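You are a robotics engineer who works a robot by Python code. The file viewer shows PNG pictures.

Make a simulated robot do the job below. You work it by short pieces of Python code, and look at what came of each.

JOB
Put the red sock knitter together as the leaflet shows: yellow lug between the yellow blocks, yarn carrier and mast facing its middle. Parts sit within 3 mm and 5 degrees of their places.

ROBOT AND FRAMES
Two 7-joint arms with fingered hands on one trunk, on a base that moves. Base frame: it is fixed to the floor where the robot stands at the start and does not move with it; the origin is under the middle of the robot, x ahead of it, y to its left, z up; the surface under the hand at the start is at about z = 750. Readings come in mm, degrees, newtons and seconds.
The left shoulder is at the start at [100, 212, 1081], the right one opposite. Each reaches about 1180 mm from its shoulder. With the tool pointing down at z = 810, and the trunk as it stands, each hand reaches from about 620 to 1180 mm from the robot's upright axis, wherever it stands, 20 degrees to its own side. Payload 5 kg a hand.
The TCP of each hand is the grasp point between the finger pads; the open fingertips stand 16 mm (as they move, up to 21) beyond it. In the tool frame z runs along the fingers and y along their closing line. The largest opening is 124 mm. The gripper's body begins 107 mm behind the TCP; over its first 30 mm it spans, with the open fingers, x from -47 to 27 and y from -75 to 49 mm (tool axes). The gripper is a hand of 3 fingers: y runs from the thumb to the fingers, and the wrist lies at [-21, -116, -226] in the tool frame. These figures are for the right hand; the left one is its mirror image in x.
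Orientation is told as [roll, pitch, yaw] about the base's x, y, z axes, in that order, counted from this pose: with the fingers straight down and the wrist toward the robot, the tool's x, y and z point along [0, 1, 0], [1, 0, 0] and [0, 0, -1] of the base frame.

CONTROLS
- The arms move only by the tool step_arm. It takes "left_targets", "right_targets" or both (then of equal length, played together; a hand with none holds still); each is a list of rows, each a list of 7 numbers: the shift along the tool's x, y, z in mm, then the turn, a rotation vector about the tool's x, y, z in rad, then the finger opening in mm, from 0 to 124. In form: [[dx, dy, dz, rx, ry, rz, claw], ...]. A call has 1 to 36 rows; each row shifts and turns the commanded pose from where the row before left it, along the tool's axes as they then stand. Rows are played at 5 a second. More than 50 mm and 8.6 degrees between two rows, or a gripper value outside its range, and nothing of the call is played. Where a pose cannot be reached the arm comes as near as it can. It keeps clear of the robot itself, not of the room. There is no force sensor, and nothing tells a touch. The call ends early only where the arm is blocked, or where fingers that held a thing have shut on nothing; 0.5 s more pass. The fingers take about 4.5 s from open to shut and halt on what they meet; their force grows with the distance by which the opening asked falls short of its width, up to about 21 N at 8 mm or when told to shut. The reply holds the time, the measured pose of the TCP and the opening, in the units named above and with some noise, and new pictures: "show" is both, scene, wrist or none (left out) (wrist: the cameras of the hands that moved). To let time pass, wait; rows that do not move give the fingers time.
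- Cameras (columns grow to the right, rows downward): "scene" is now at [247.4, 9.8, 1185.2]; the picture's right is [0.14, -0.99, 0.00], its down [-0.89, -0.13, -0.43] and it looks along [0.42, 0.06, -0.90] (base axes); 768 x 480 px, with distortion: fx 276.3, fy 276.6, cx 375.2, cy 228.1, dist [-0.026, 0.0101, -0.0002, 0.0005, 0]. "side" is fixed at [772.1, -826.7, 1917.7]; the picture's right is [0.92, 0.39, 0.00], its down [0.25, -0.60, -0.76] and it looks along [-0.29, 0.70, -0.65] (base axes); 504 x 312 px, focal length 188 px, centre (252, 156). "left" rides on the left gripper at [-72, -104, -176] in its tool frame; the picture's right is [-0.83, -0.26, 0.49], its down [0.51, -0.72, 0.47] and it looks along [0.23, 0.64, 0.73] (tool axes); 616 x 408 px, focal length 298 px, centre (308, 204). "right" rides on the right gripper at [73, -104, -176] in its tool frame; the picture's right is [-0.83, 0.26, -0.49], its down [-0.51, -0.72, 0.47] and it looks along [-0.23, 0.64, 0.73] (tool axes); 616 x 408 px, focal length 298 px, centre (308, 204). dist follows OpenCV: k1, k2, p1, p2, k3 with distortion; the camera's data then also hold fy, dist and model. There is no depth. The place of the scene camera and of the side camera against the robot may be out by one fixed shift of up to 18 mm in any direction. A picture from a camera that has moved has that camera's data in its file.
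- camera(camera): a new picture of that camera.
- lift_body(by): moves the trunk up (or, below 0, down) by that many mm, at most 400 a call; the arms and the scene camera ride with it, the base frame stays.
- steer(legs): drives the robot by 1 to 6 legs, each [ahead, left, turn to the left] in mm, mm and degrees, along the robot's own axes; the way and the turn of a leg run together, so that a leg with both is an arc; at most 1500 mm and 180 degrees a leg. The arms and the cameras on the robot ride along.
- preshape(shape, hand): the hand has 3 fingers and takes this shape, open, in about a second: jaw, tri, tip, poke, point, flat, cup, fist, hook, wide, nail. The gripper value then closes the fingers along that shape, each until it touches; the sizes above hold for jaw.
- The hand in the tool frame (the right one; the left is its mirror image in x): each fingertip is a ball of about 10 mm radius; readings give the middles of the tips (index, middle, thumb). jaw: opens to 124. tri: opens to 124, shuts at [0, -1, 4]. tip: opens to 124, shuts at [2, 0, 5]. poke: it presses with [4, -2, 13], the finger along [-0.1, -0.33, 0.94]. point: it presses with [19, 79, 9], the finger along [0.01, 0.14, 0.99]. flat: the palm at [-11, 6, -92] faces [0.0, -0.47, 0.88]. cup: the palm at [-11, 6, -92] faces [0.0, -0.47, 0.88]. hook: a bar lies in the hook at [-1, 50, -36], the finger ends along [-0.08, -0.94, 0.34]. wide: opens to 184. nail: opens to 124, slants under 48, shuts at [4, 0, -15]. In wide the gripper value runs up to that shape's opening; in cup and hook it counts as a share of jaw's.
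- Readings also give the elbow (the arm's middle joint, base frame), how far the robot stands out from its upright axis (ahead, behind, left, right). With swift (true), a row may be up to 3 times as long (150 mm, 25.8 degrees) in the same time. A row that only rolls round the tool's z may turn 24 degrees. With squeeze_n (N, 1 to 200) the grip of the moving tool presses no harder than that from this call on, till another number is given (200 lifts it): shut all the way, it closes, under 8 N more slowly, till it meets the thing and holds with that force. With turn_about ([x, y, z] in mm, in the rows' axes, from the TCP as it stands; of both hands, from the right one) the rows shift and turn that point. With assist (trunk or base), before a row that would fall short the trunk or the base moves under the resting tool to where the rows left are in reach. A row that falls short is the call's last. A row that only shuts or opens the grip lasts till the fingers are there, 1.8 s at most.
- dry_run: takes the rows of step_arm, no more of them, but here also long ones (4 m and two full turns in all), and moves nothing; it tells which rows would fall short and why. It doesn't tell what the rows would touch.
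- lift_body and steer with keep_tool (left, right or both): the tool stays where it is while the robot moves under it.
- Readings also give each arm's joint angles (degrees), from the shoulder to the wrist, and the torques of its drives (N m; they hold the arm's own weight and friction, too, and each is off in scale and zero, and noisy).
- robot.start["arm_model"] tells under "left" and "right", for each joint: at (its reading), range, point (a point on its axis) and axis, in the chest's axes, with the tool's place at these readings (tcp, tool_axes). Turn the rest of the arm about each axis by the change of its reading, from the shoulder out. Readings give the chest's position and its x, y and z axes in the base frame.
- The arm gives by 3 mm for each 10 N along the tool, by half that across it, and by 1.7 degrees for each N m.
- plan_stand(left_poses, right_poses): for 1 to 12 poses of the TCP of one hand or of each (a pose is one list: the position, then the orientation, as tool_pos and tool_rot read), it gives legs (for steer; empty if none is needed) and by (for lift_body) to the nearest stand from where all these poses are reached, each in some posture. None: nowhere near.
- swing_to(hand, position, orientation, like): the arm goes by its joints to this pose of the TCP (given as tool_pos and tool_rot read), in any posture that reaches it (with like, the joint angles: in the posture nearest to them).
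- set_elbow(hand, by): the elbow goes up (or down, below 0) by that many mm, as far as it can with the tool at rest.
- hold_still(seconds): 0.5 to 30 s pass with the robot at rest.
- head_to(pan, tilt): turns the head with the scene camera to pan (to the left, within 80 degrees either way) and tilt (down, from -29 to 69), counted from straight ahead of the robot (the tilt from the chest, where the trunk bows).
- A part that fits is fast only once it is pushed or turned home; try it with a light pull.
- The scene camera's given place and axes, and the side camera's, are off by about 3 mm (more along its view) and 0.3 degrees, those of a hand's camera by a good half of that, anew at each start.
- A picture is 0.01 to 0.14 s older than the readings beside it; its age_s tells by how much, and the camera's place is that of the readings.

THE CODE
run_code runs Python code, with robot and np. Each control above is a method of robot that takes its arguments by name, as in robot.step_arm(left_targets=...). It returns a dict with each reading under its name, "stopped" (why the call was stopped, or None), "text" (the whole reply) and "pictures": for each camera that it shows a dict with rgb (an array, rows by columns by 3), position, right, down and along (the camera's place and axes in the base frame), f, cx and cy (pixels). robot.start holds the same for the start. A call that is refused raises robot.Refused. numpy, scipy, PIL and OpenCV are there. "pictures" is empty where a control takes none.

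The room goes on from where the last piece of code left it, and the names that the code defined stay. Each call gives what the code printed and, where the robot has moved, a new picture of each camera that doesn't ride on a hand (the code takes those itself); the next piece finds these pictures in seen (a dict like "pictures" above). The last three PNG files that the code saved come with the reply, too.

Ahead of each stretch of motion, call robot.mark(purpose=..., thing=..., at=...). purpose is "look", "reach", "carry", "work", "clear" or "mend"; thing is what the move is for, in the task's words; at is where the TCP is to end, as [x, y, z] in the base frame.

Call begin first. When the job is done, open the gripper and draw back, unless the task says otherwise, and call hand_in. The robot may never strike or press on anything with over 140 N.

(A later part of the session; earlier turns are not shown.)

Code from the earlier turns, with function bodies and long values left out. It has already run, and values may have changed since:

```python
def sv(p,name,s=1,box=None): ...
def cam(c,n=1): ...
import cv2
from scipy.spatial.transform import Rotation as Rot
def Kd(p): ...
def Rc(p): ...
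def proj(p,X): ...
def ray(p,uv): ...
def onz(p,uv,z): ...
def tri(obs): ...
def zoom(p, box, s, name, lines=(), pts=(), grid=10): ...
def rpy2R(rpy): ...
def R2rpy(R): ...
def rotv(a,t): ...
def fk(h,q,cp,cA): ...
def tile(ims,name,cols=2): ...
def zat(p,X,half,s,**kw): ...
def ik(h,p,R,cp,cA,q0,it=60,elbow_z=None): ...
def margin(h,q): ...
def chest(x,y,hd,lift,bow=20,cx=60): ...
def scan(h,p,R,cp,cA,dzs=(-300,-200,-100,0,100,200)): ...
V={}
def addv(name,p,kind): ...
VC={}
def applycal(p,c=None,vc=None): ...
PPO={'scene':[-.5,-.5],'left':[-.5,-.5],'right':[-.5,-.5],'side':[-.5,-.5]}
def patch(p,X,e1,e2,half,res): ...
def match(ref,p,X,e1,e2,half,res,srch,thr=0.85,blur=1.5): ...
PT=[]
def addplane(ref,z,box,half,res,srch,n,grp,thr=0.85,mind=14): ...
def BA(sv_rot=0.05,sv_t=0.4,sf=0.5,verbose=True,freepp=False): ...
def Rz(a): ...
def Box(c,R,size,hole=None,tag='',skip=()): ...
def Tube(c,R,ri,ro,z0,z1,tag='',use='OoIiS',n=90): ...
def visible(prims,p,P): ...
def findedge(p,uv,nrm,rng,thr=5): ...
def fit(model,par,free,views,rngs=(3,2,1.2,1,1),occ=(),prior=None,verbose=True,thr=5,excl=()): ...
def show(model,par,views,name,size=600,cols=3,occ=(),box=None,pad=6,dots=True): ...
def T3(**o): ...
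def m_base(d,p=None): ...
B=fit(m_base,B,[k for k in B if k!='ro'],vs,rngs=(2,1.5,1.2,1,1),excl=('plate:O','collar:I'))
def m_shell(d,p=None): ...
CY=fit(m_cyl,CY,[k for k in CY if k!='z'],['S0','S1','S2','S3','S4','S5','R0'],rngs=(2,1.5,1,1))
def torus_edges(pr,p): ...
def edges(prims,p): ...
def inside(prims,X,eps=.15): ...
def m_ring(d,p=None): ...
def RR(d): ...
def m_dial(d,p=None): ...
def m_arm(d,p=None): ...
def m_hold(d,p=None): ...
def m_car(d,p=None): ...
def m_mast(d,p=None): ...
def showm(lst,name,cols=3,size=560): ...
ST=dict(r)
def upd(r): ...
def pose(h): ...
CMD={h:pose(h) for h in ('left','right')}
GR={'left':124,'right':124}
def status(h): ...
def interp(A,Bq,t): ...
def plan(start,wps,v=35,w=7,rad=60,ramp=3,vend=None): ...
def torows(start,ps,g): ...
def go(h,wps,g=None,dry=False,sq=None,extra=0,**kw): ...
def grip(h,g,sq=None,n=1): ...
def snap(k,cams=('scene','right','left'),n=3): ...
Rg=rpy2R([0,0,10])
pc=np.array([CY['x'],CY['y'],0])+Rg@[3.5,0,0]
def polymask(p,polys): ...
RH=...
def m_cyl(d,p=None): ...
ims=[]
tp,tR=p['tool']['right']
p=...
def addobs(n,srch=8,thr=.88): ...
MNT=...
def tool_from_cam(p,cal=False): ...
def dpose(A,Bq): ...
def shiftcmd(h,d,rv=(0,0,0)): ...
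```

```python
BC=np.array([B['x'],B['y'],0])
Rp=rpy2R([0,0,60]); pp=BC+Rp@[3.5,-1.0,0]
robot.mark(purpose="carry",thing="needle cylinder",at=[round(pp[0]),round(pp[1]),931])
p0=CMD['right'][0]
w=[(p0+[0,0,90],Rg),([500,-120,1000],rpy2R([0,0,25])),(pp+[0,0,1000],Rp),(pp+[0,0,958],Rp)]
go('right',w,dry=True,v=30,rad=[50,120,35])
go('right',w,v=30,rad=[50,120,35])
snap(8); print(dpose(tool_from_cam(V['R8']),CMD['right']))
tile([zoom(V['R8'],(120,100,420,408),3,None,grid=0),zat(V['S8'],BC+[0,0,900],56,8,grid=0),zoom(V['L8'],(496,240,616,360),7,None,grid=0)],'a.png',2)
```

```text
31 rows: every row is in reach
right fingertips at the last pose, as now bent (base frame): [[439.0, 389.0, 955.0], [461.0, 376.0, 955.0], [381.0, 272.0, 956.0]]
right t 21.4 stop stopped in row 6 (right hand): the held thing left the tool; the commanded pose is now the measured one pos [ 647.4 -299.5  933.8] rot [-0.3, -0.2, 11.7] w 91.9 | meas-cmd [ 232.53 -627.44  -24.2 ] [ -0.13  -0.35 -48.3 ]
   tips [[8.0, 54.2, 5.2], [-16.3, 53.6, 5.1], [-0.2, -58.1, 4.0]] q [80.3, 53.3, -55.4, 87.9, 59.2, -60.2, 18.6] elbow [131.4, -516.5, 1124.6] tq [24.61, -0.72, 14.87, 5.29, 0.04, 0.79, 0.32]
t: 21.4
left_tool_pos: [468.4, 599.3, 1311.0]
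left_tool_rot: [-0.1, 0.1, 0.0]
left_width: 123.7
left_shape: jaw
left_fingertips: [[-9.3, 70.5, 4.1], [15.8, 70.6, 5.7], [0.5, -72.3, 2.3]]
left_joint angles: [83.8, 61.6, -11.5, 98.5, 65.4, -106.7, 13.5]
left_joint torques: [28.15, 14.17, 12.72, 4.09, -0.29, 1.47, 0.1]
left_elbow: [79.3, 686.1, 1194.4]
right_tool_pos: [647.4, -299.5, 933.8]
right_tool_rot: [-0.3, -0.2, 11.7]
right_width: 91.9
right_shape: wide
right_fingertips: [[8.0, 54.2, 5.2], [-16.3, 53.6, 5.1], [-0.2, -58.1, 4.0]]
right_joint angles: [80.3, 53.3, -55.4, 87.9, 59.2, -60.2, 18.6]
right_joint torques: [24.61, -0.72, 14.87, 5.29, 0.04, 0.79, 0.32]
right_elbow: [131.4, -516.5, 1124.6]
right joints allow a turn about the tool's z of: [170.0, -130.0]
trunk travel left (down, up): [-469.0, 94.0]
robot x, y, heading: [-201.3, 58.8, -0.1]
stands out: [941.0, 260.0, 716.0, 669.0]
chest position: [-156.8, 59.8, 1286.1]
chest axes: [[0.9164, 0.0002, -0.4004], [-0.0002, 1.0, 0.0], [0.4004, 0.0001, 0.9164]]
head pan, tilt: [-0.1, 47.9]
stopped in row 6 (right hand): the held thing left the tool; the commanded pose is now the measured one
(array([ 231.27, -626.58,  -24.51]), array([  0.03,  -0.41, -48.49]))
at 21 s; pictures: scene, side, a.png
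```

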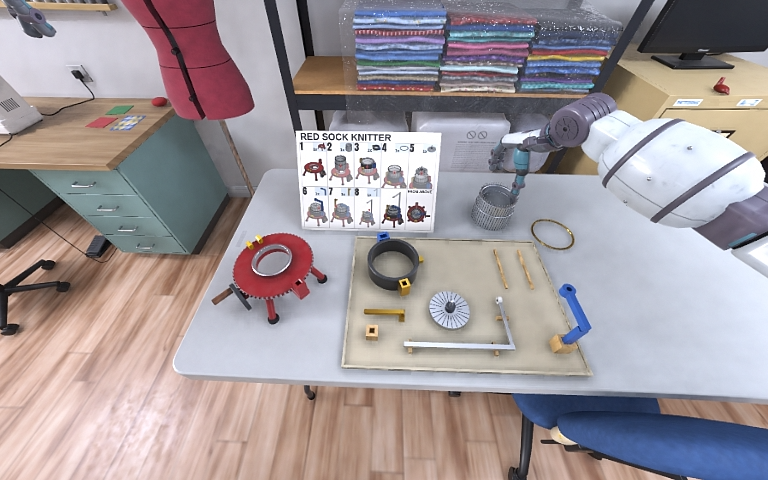

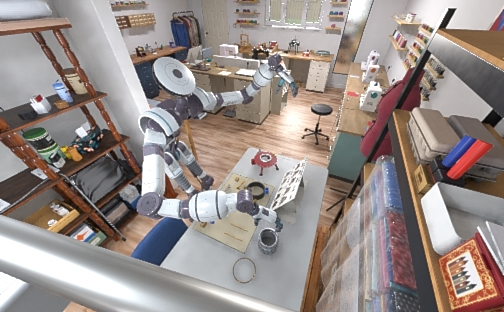

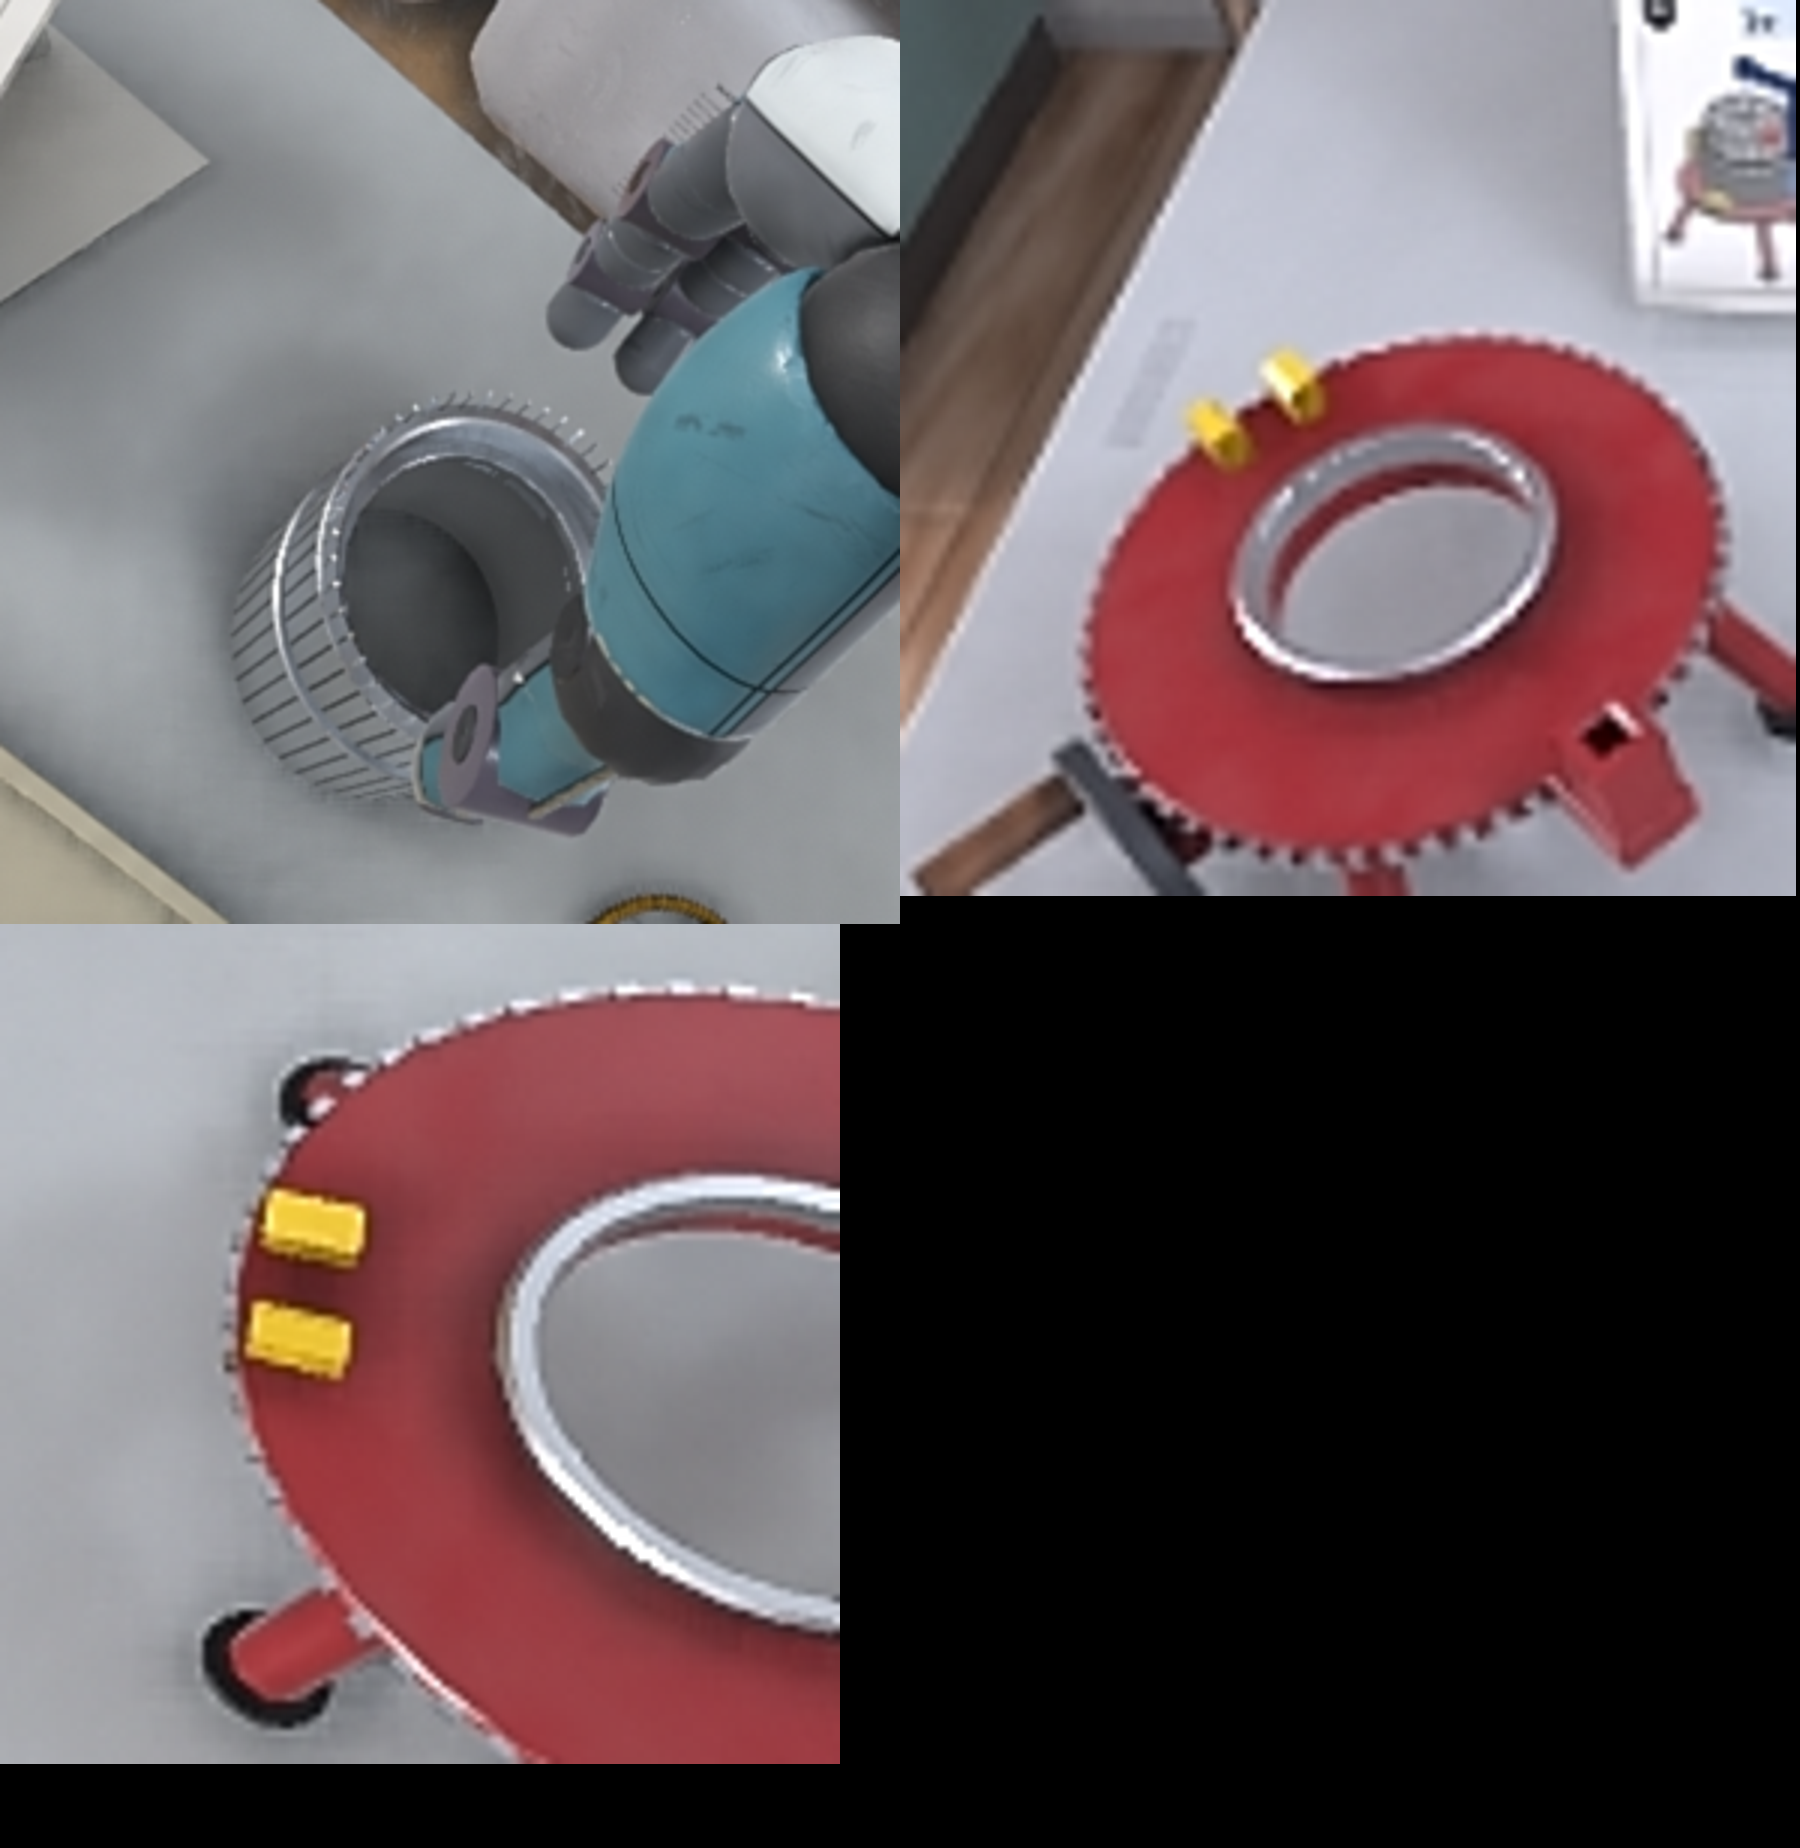

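```python
a=pose('right'); b=tool_from_cam(V['R8']); CMD['right']=interp(a,b,.5); print(dpose(a,b))
def intool(p,X,h='right'):
    t,R=interp(p['tool'][h],tool_from_cam(p),.5) if p['kind']==h else p['tool'][h]
    return (X-t)@R
X,r_=T3(R7=(270.7,344.7),S7=(507.1,206.5)); print('thumb pivot',X,r_,intool(V['R7'],X))
X,r_=T3(R7=(314.3,182),S7=(485.5,182)); print('index DIP',X,r_,intool(V['R7'],X))
X,r_=T3(R7=(331,161.7),S7=(487.3,175.5)); print('index PIP',X,r_,intool(V['R7'],X))
for n in ('R7','R8'): polymask(V[n],[RH])
C6=fit(m_cyl,CY,['x','y','r1','h1','r2','h','ri','rl','hl'],['R6','S0','S1','S2','S4','R0'],rngs=(2,1.5,1,1))
C8=dict(C6); C8['y']+=9
C8=fit(m_cyl,C8,['x','y'],['R8','S8'],rngs=(5,4,3,2,1.5,1))
C7=fit(m_cyl,C6,['x','y','z','rx','ry'],['R7'],rngs=(3,2,1.5,1))
showm([(m_cyl,C6,['R6'],{}),(m_cyl,C7,['R7'],{}),(m_cyl,C8,['R8','S8'],{})],'a.png',2,800)
zat(V['D6'],[650,-320,930],36,14,grid=0).save('b.png')
```

```text
(array([ 1.26, -0.86,  0.31]), array([-0.12,  0.12,  0.19]))
thumb pivot [ 594.94 -313.74  867.59] [[-0.2, -0.3], [0.1, 0.0]] [ 17.08 -65.74 -23.56]
index DIP [ 719.72 -287.85  855.32] [[0.8, -2.0], [0.2, 0.5]] [ 21.1   61.75 -12.5 ]
index PIP [ 722.62 -286.86  879.34] [[1.0, -1.5], [0.0, 0.4]] [ 21.52  64.54 -36.55]
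x=664.35(0.03), y=-321.65(0.03), r1=59.05(0.03), h1=62.08(0.07), r2=56.17(0.03), h=97.57(0.04), ri=49.65(0.06), rl=43.67(0.04), hl=82.07(0.06)
   R6:255/0.28 S0:305/0.25 S1:309/0.28 S2:306/0.27 S4:303/0.22 R0:130/0.34
x=662.96(0.03), y=-313.76(0.03)
   R8:244/0.26 S8:295/0.46
Traceback (most recent call last):
  File "code24", line 13, in <module>
    C7=fit(m_cyl,C6,['x','y','z','rx','ry'],['R7'],rngs=(3,2,1.5,1))
  File "code13", line 85, in fit
    s=least_squares(res,[par[k] for k in free],max_nfev=12); par=mk(s.x)
                         ~~~^^^
KeyError: 'rx'
at 21 s; pictures: none, as the robot has not moved
```

```python
C6.update(rx=0,ry=0); C8.update(rx=0,ry=0)
C7=fit(m_cyl,C6,['x','y','z','rx','ry'],['R7','S7'],rngs=(3,2,1.5,1))
fit(m_cyl,C6,['x','y','z','rx','ry'],['R6','S6'],rngs=(3,2,1.5,1))
fit(m_cyl,C8,['x','y','z','rx','ry'],['R8','S8'],rngs=(3,2,1.5,1))
showm([(m_cyl,C6,['R7','S7'],{}),(m_cyl,C8,['R8','S8'],{})],'a.png',2,800)
addv('D8',cam('side',6),'side')
tile([zat(V['D6'],[650,-320,930],28,14,grid=0),zat(V['D8'],[650,-300,970],28,14,grid=0),zoom(V['S1'],(0,10,130,150),6,None,grid=0),zoom(V['R7'],(230,280,360,408),6,None,grid=0)],'b.png')
```

```text
x=662.47(0.08), y=-323.14(0.06), z=751.37(0.11), rx=-0.11(0.05), ry=-0.17(0.04)
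   R7:176/0.24 S7:300/0.40
x=664.44(0.06), y=-321.64(0.05), z=751.18(0.09), rx=0.22(0.04), ry=-0.13(0.03)
   R6:261/0.24 S6:301/0.39
x=663.26(0.09), y=-313.41(0.07), z=751.29(0.12), rx=0.33(0.05), ry=-0.19(0.04)
   R8:238/0.25 S8:294/0.45
at 21 s; pictures: a.png, b.png
```

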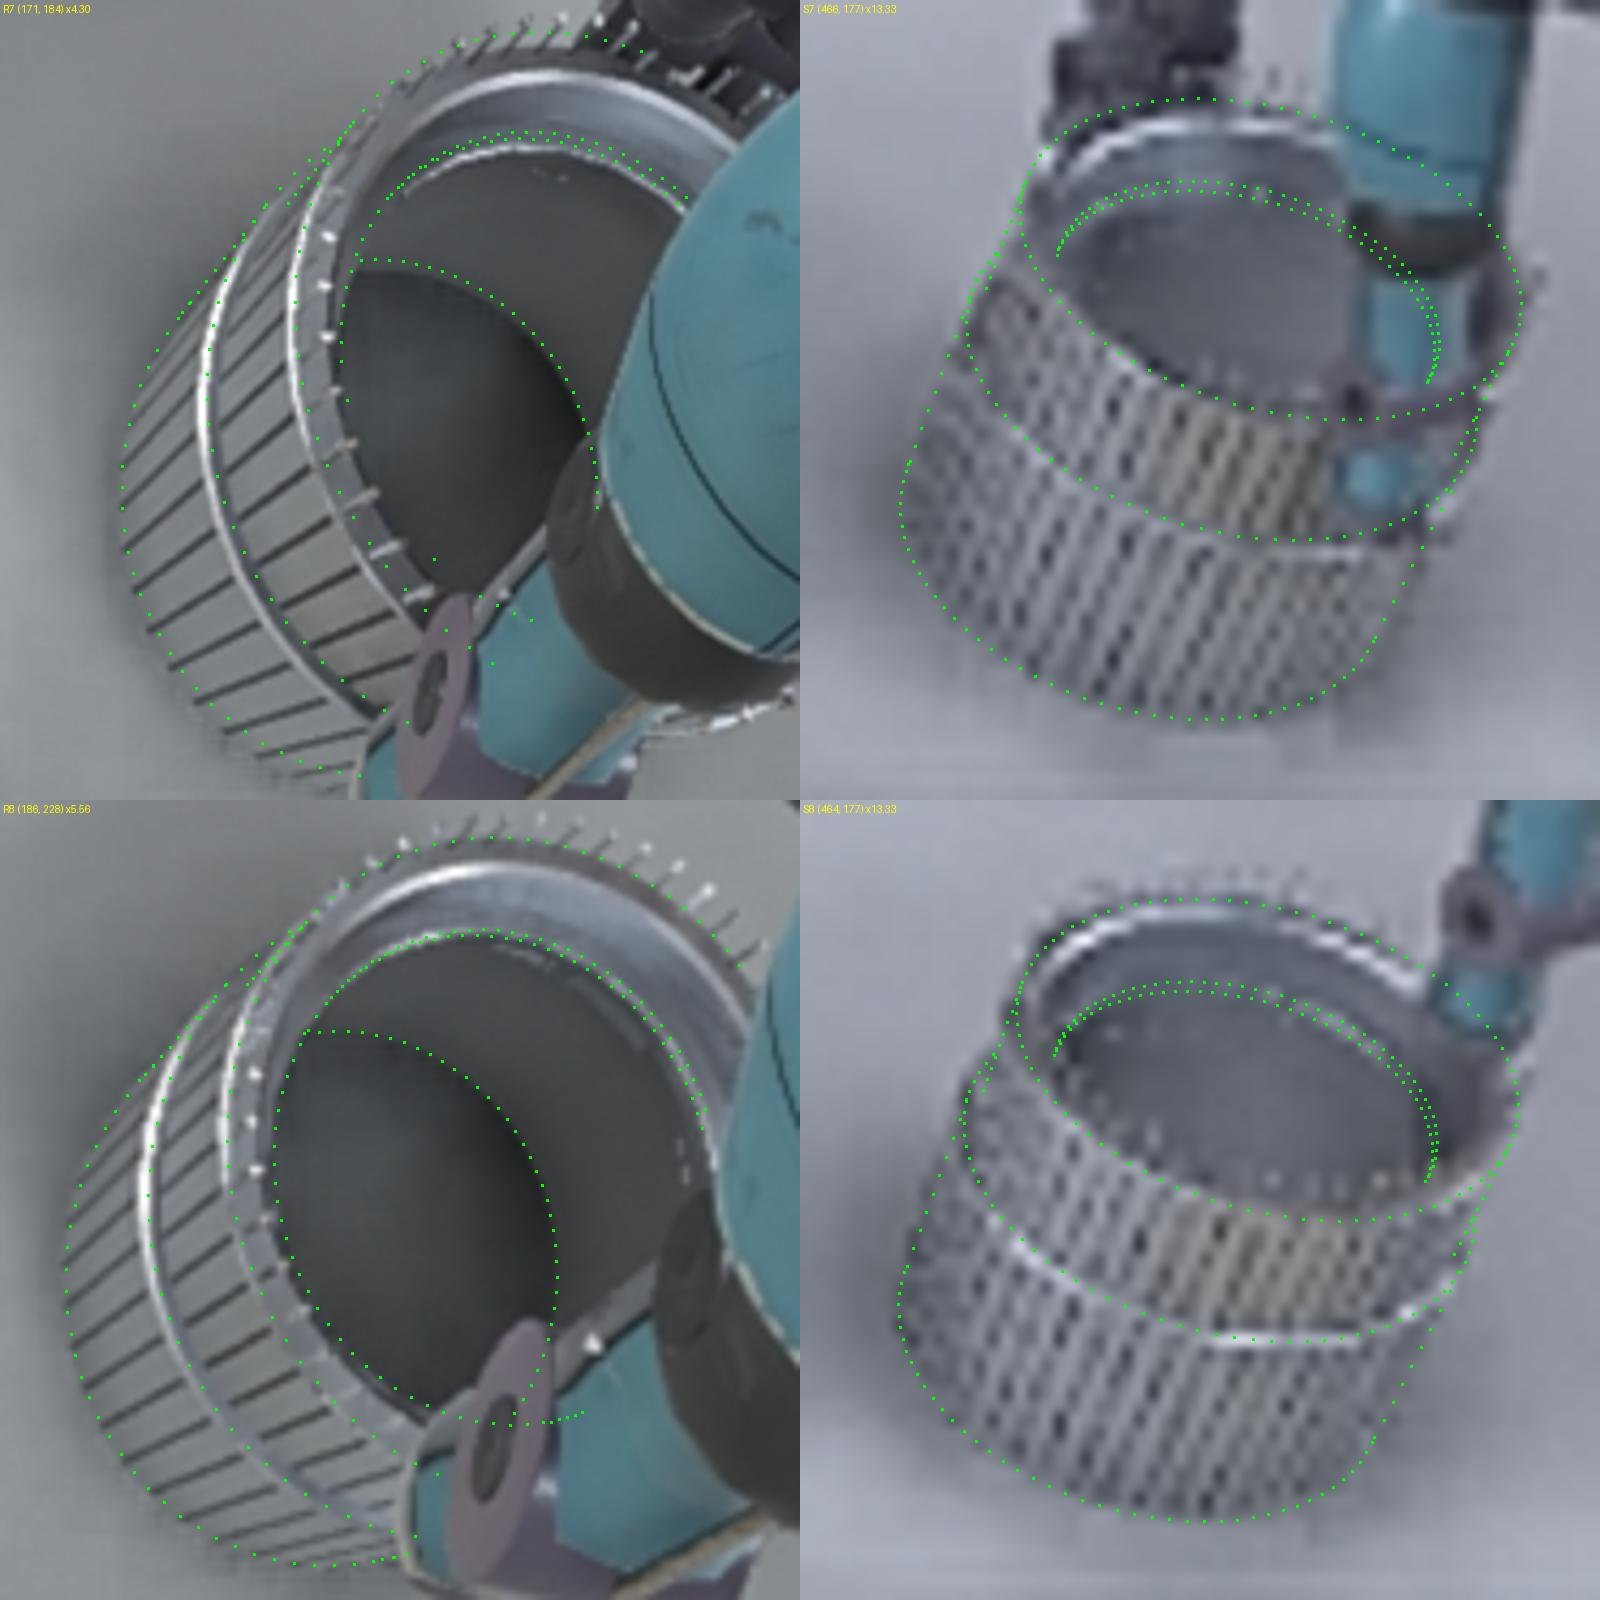

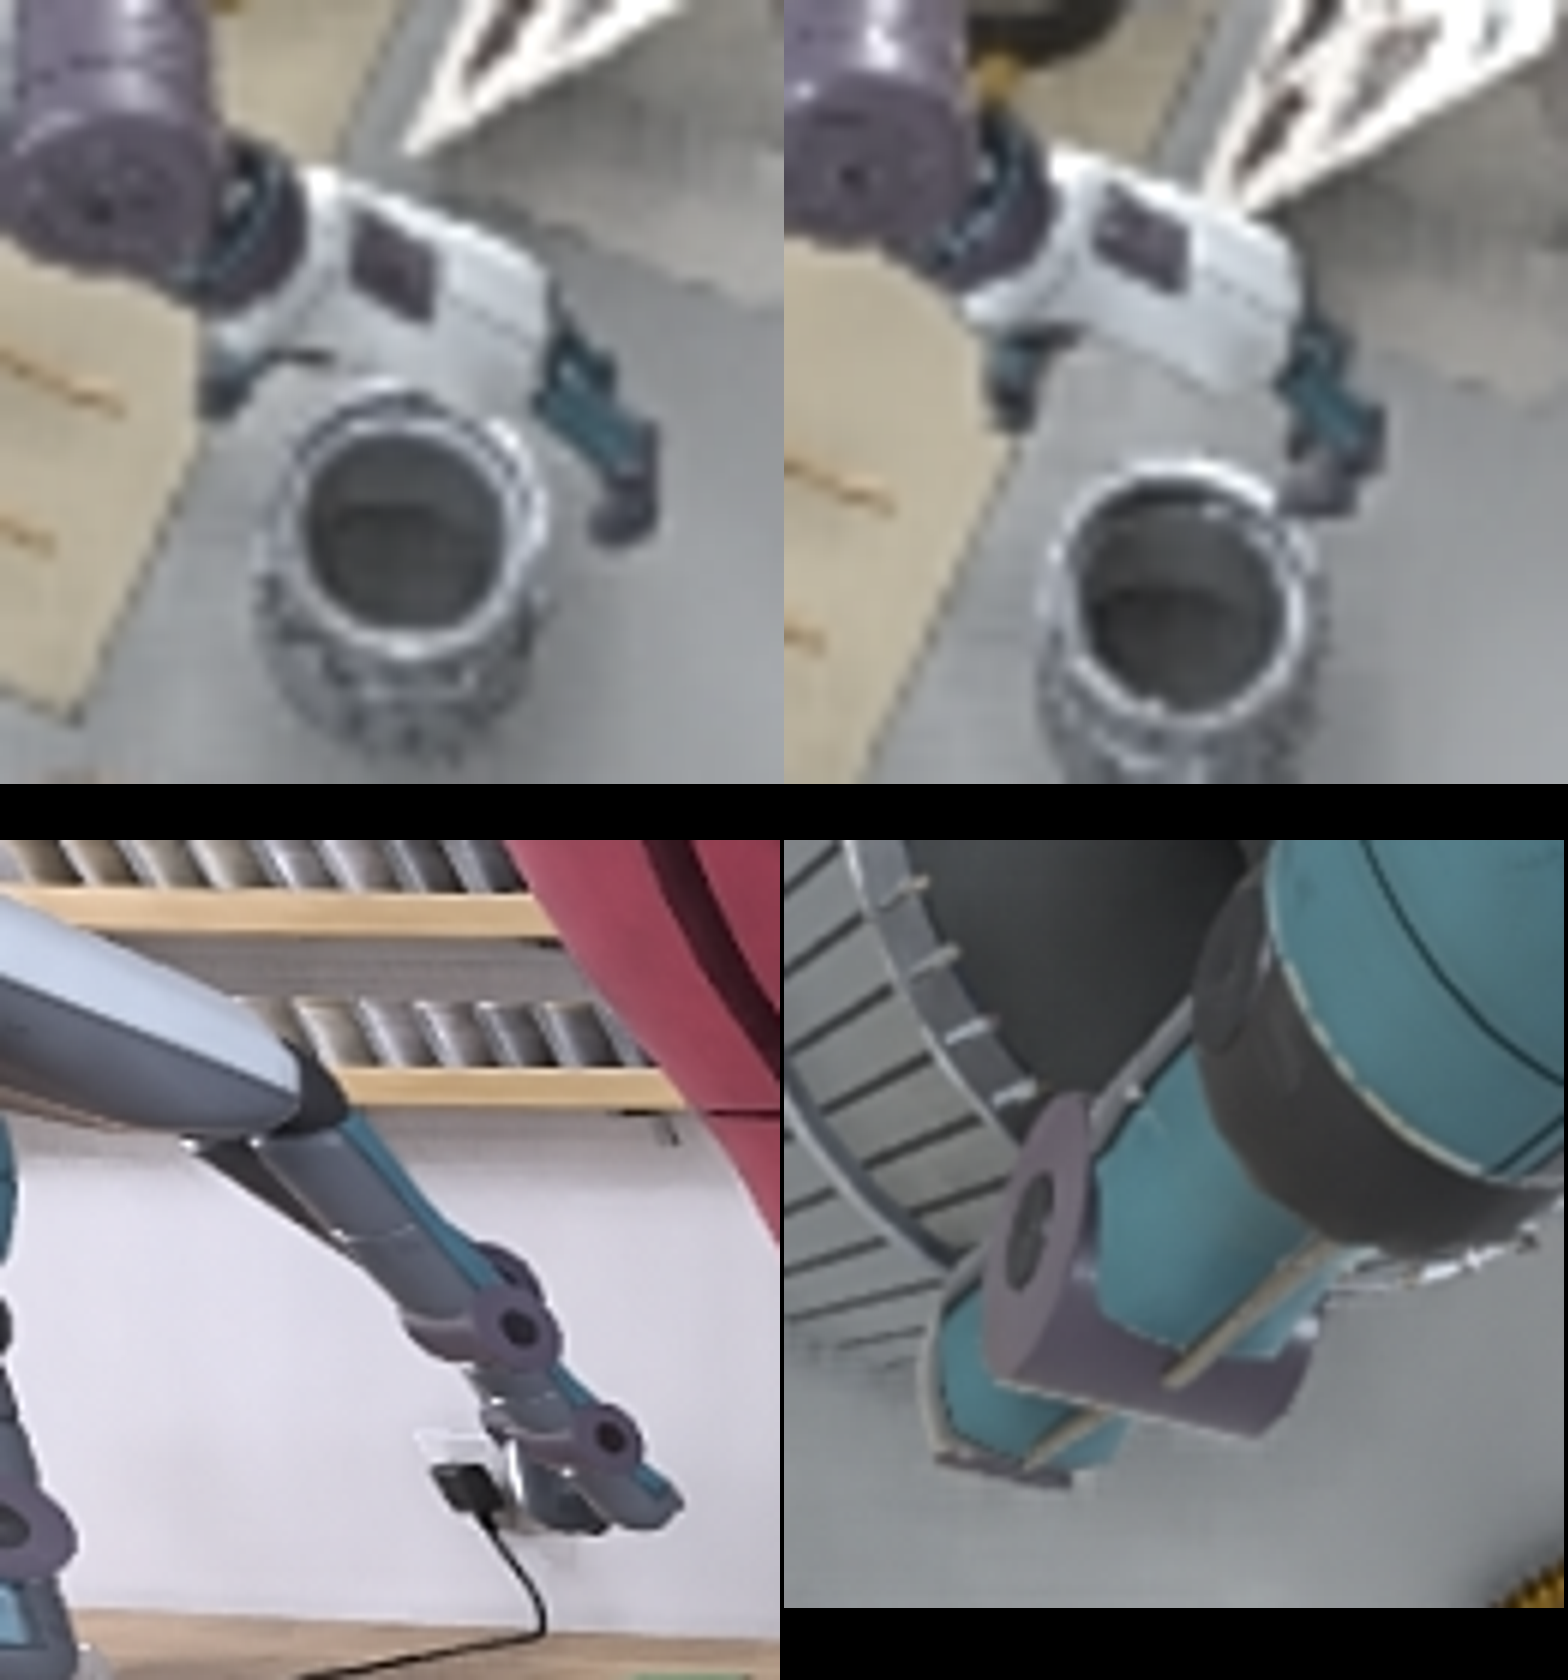

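```python
def go(h,wps,g=None,dry=False,sq=None,extra=0,**kw):
    g=GR[h] if g is None else g
    ps=plan(CMD[h],wps,**kw); ps+=[ps[-1]]*extra; rows=torows(CMD[h],ps,g)
    assert len(rows)<=36,len(rows)
    if dry:
        t=robot.dry_run(**{h+'_targets':rows})['text']; print(len(rows),'rows:',t); return 'every row is in reach' in t
    a={h+'_targets':rows}
    if sq is not None: a['squeeze_n']=sq
    r=upd(robot.step_arm(**a)); CMD[h]=ps[-1]; GR[h]=rows[-1][6]
    if r['stopped']: CMD[h]=pose(h)
    status(h)
    if r['stopped']: raise RuntimeError(r['stopped'])
    return r
pc=np.array([663.1,-313.8,0])+Rg@[3.0,0.7,0]
robot.mark(purpose="mend",thing="needle cylinder",at=[663,-311,827])
go('right',[(pc+[0,0,895],Rg)],g=132,v=12,ramp=1,extra=2)
assert ST['right_width']>126
go('right',[(pc+[0,0,827.5],Rg)],g=132,v=18,ramp=2)
grip('right',0,sq=200,n=2)
snap(9,('scene','right')); print(dpose(tool_from_cam(V['R9']),CMD['right']))
polymask(V['R9'],[RH]); C9=fit(m_cyl,C8,['x','y','z','rx','ry'],['R9','S9'],rngs=(3,2,1.5,1))
tile([zoom(V['R9'],(170,120,420,408),3,None,grid=0),zoom(V['S9'],(460,140,550,240),9,None,grid=0)],'a.png')
```

```text
right t 22.9 stop None pos [ 663.8 -309.8  895.4] rot [0.0, 0.0, 9.9] w 131.8 | meas-cmd [0.53 0.92 0.4 ] [ 0.   0.  -0.1]
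   tips [[8.2, 75.2, 2.5], [-16.2, 74.5, 2.0], [-0.1, -75.0, -0.2]] q [78.8, 51.1, -55.5, 82.7, 58.0, -57.4, 17.5] elbow [140.5, -503.1, 1110.1] tq [24.89, -0.66, 14.29, 5.57, -0.1, 0.87, 0.35]
right t 24.4 stop None pos [ 664.7 -310.7  826.9] rot [0.0, 0.0, 10.0] w 131.8 | meas-cmd [ 1.43  0.02 -0.6 ] [ 0. -0. -0.]
   tips [[8.2, 75.2, 2.5], [-16.2, 74.5, 2.0], [-0.1, -75.0, -0.2]] q [75.5, 49.4, -57.3, 79.0, 56.4, -51.6, 16.9] elbow [137.2, -497.0, 1085.5] tq [24.69, 0.09, 14.07, 5.96, 0.03, 0.75, 0.35]
right t 26.2 stop None pos [ 664.  -310.2  826.1] rot [-0.1, -0.1, 9.9] w 109.4 | meas-cmd [ 0.73  0.52 -1.4 ] [-0.08 -0.12 -0.1 ]
   tips [[8.7, 70.2, 3.2], [-16.3, 64.4, 5.7], [0.3, -69.0, 2.7]] q [75.4, 49.5, -57.2, 79.1, 56.2, -51.4, 17.1] elbow [137.2, -497.0, 1085.5] tq [24.7, -0.26, 13.51, 4.46, -0.08, 0.84, 0.26]
(array([-0.09, -0.74, -0.2 ]), array([ 0.16, -0.22, -0.14]))
x=663.82(0.09), y=-313.19(0.06), z=750.69(0.12), rx=0.26(0.05), ry=-0.12(0.03)
   R9:165/0.26 S9:265/0.43
at 26 s; pictures: scene, side, a.png
```

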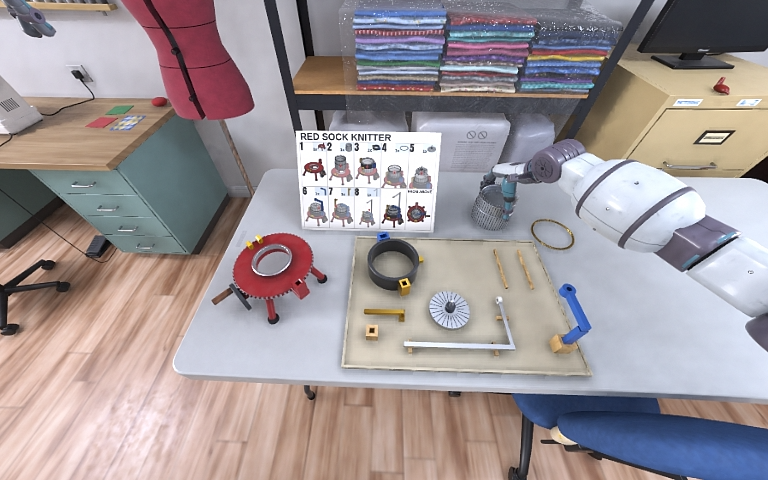

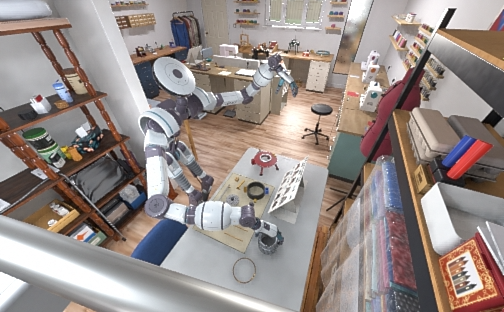

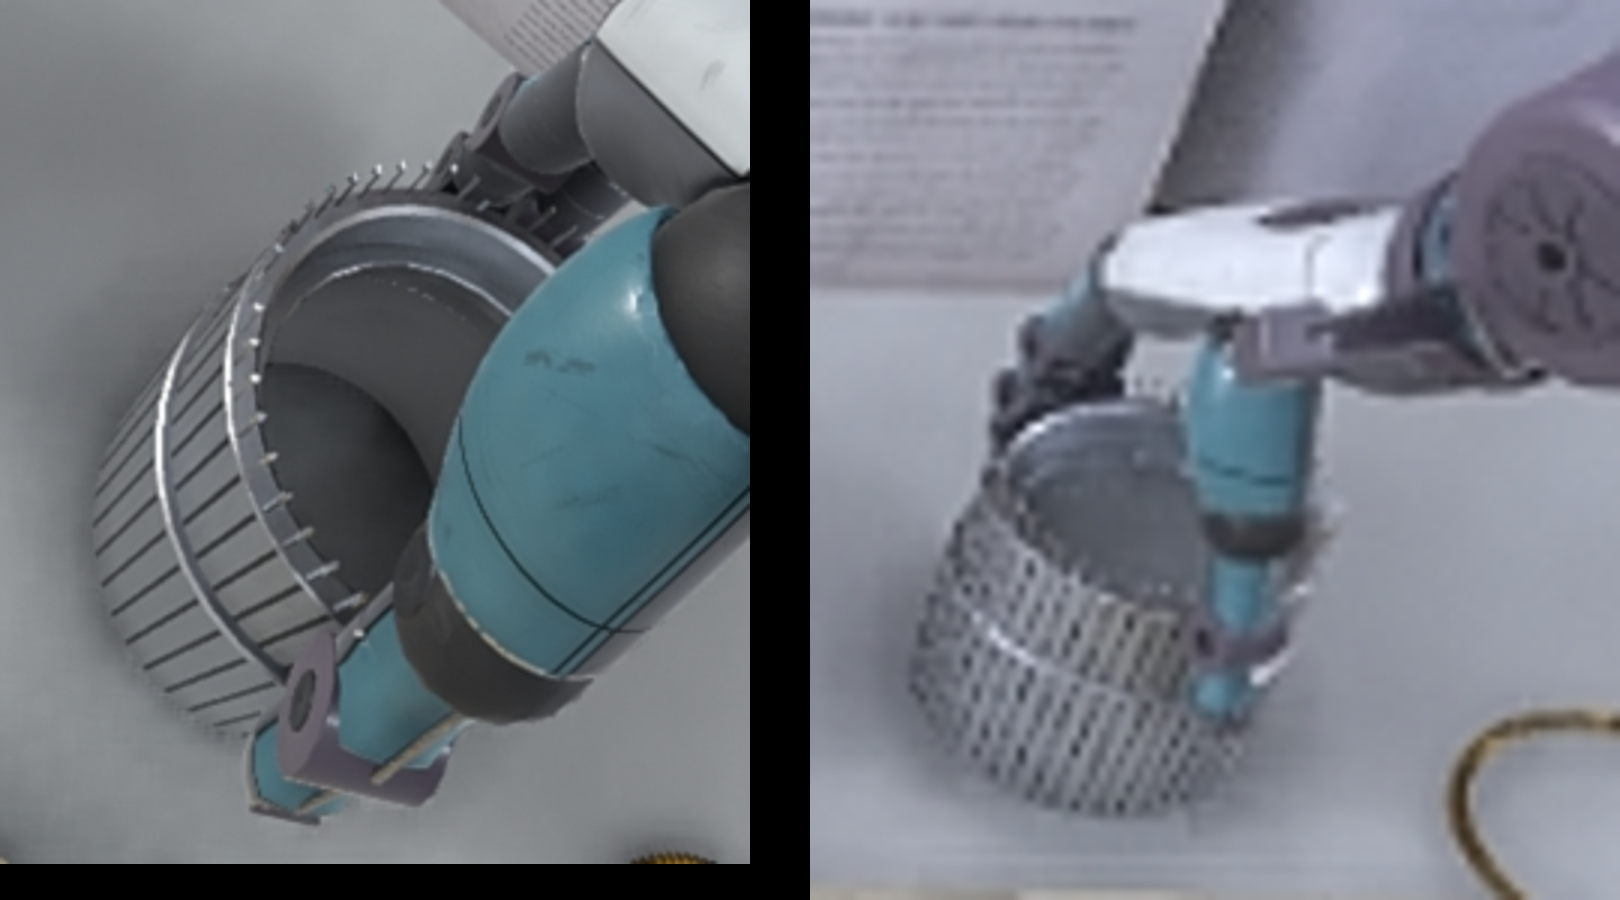

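```python
def partpose(d): R,c=RR(d); return c,R
def inhand(d,n):
    p=V[n]; t,R=tool_from_cam(p,True); c,Rp_=partpose(d)
    return R.T@(c-t),R.T@Rp_
def placed(d,tool,ih):
    d=dict(d); c=tool[0]+tool[1]@ih[0]; d.update(x=c[0],y=c[1],z=c[2],rx=0,ry=0,a=0,R0=tool[1]@ih[1]); return d
ih=inhand(C9,'R9'); print(ih[0],np.degrees(ih[1][:,2]))
robot.mark(purpose="carry",thing="needle cylinder",at=[415,328,916])
go('right',[(CMD['right'][0]+[0,0,15],Rg)],v=5,ramp=1)
snap(10,('scene','right')); polymask(V['R10'],[RH])
C10=fit(m_cyl,placed(C9,tool_from_cam(V['R10']),ih),['x','y','z','rx','ry'],['R10','S10'],rngs=(4,3,2,1.5,1))
ih=inhand(C10,'R10'); print(ih[0],np.degrees(ih[1][:,2]))
tile([zoom(V['R10'],(170,120,420,408),3,None,grid=0),zoom(V['S10'],(460,140,550,240),9,None,grid=0)],'a.png')
```

```text
[-1.97  0.01 76.61] [ -0.11   0.09 -57.3 ]
right t 27.3 stop None pos [ 664.2 -309.8  839.6] rot [0.0, -0.1, 9.9] w 109.4 | meas-cmd [ 0.93  0.92 -2.9 ] [ 0.02 -0.1  -0.1 ]
   tips [[9.7, 67.6, 3.9], [-16.3, 64.4, 5.7], [0.5, -65.2, 4.6]] q [75.9, 49.9, -56.8, 80.1, 56.5, -52.6, 17.2] elbow [134.9, -498.9, 1091.5] tq [28.94, 0.32, 16.25, 7.7, 0.03, 1.15, 0.37]
x=665.34(0.11), y=-314.48(0.07), z=758.87(0.14), rx=-0.10(0.06), ry=-0.37(0.06)
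   R10:110/0.41 S10:261/0.35
[-4.58  0.92 80.79] [  0.05  -0.26 -57.3 ]
at 27 s; pictures: scene, side, a.png
```

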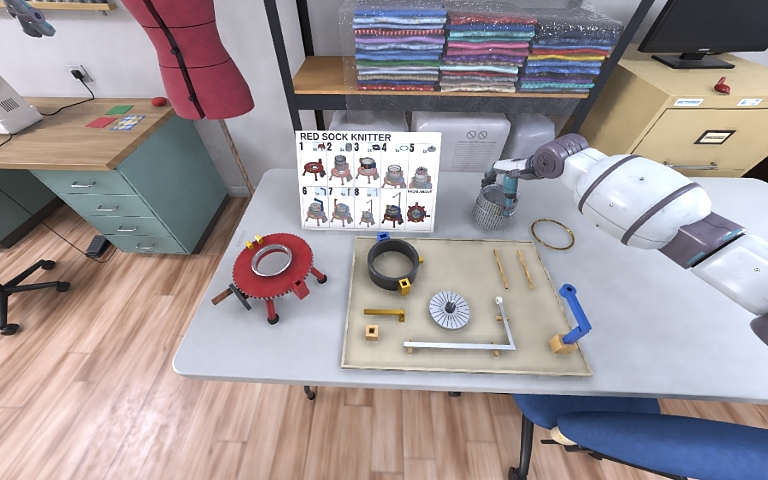

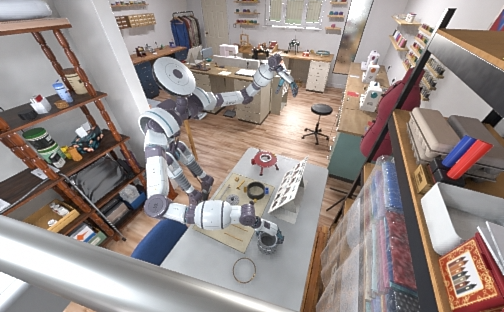

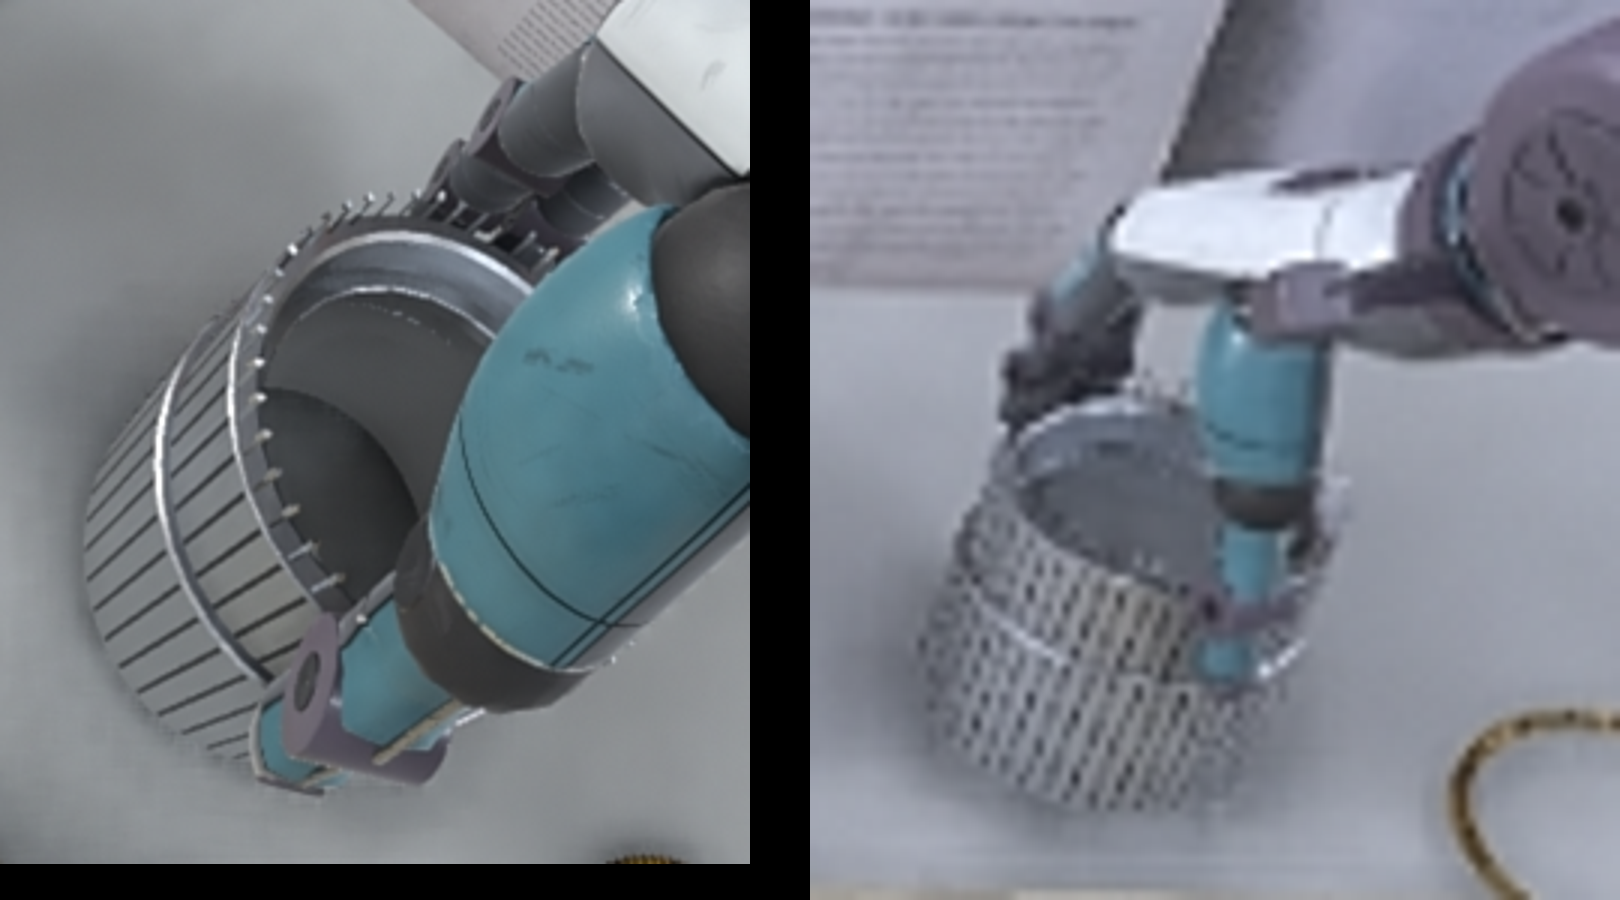

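```python
P6=['x','y','z','rx','ry']
def score(model,par,views,occ=()):
    fit(model,par,['x'],views,rngs=(1,),verbose=False,occ=occ,prior={'x':(par['x'],1e-3)})
    return sum(np.sum(np.exp(-.5*(r/.4)**2)) for r in fit.last[1])
def multifit(model,par,free,views,starts,rngs=(3,2,1.5,1),**kw):
    best=None
    for s in starts:
        d=dict(par)
        for k,v in s.items(): d[k]+=v
        d=fit(model,d,free,views,rngs=rngs,verbose=False,**kw); sc=sum(np.sum(np.exp(-.5*(r/.4)**2)) for r in fit.last[1])
        if best is None or sc>best[0]: best=(sc,d)
    return fit(model,best[1],free,views,rngs=(1,1),**kw)
C10=multifit(m_cyl,dict(C9),P6,['R10','S10'],[{'z':z,'rx':a} for z in (0,3,6) for a in (-2,0,2)])
ih=inhand(C10,'R10'); print(ih[0],np.degrees(ih[1][:,2]))
upd(robot.hold_still(seconds=1.0)); status('right')
snap(11,('scene','right')); polymask(V['R11'],[RH])
C11=multifit(m_cyl,C10,P6,['R11','S11'],[{'z':z} for z in (0,-2,-4)])
ih=inhand(C11,'R11'); print(ih[0],np.degrees(ih[1][:,2]))
showm([(m_cyl,C10,['R10','S10'],{}),(m_cyl,C11,['R11','S11'],{})],'a.png',2,800)
```

```text
x=659.45(0.08), y=-314.57(0.05), z=754.80(0.12), rx=0.67(0.04), ry=3.08(0.03)
   R10:174/0.24 S10:273/0.37
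[-3.66 -4.91 84.85] [ -1.02   3.08 -57.2 ]
right t 28.3 stop None pos [ 664.3 -309.7  839.8] rot [0.0, -0.1, 9.9] w 108.1 | meas-cmd [ 1.03  1.02 -2.7 ] [ 0.02 -0.1  -0.1 ]
   tips [[9.1, 67.5, 4.1], [-15.1, 64.3, 5.1], [-0.2, -64.9, 4.4]] q [75.9, 49.9, -56.8, 80.1, 56.4, -52.6, 17.3] elbow [136.7, -495.8, 1088.8] tq [28.09, 0.36, 16.07, 7.88, 0.03, 1.21, 0.43]
x=658.81(0.07), y=-314.82(0.06), z=755.07(0.11), rx=0.50(0.04), ry=3.29(0.03)
   R11:176/0.27 S11:280/0.42
[-3.79 -5.69 84.78] [ -0.9    3.36 -57.19]
at 28 s; pictures: scene, side, a.png
```

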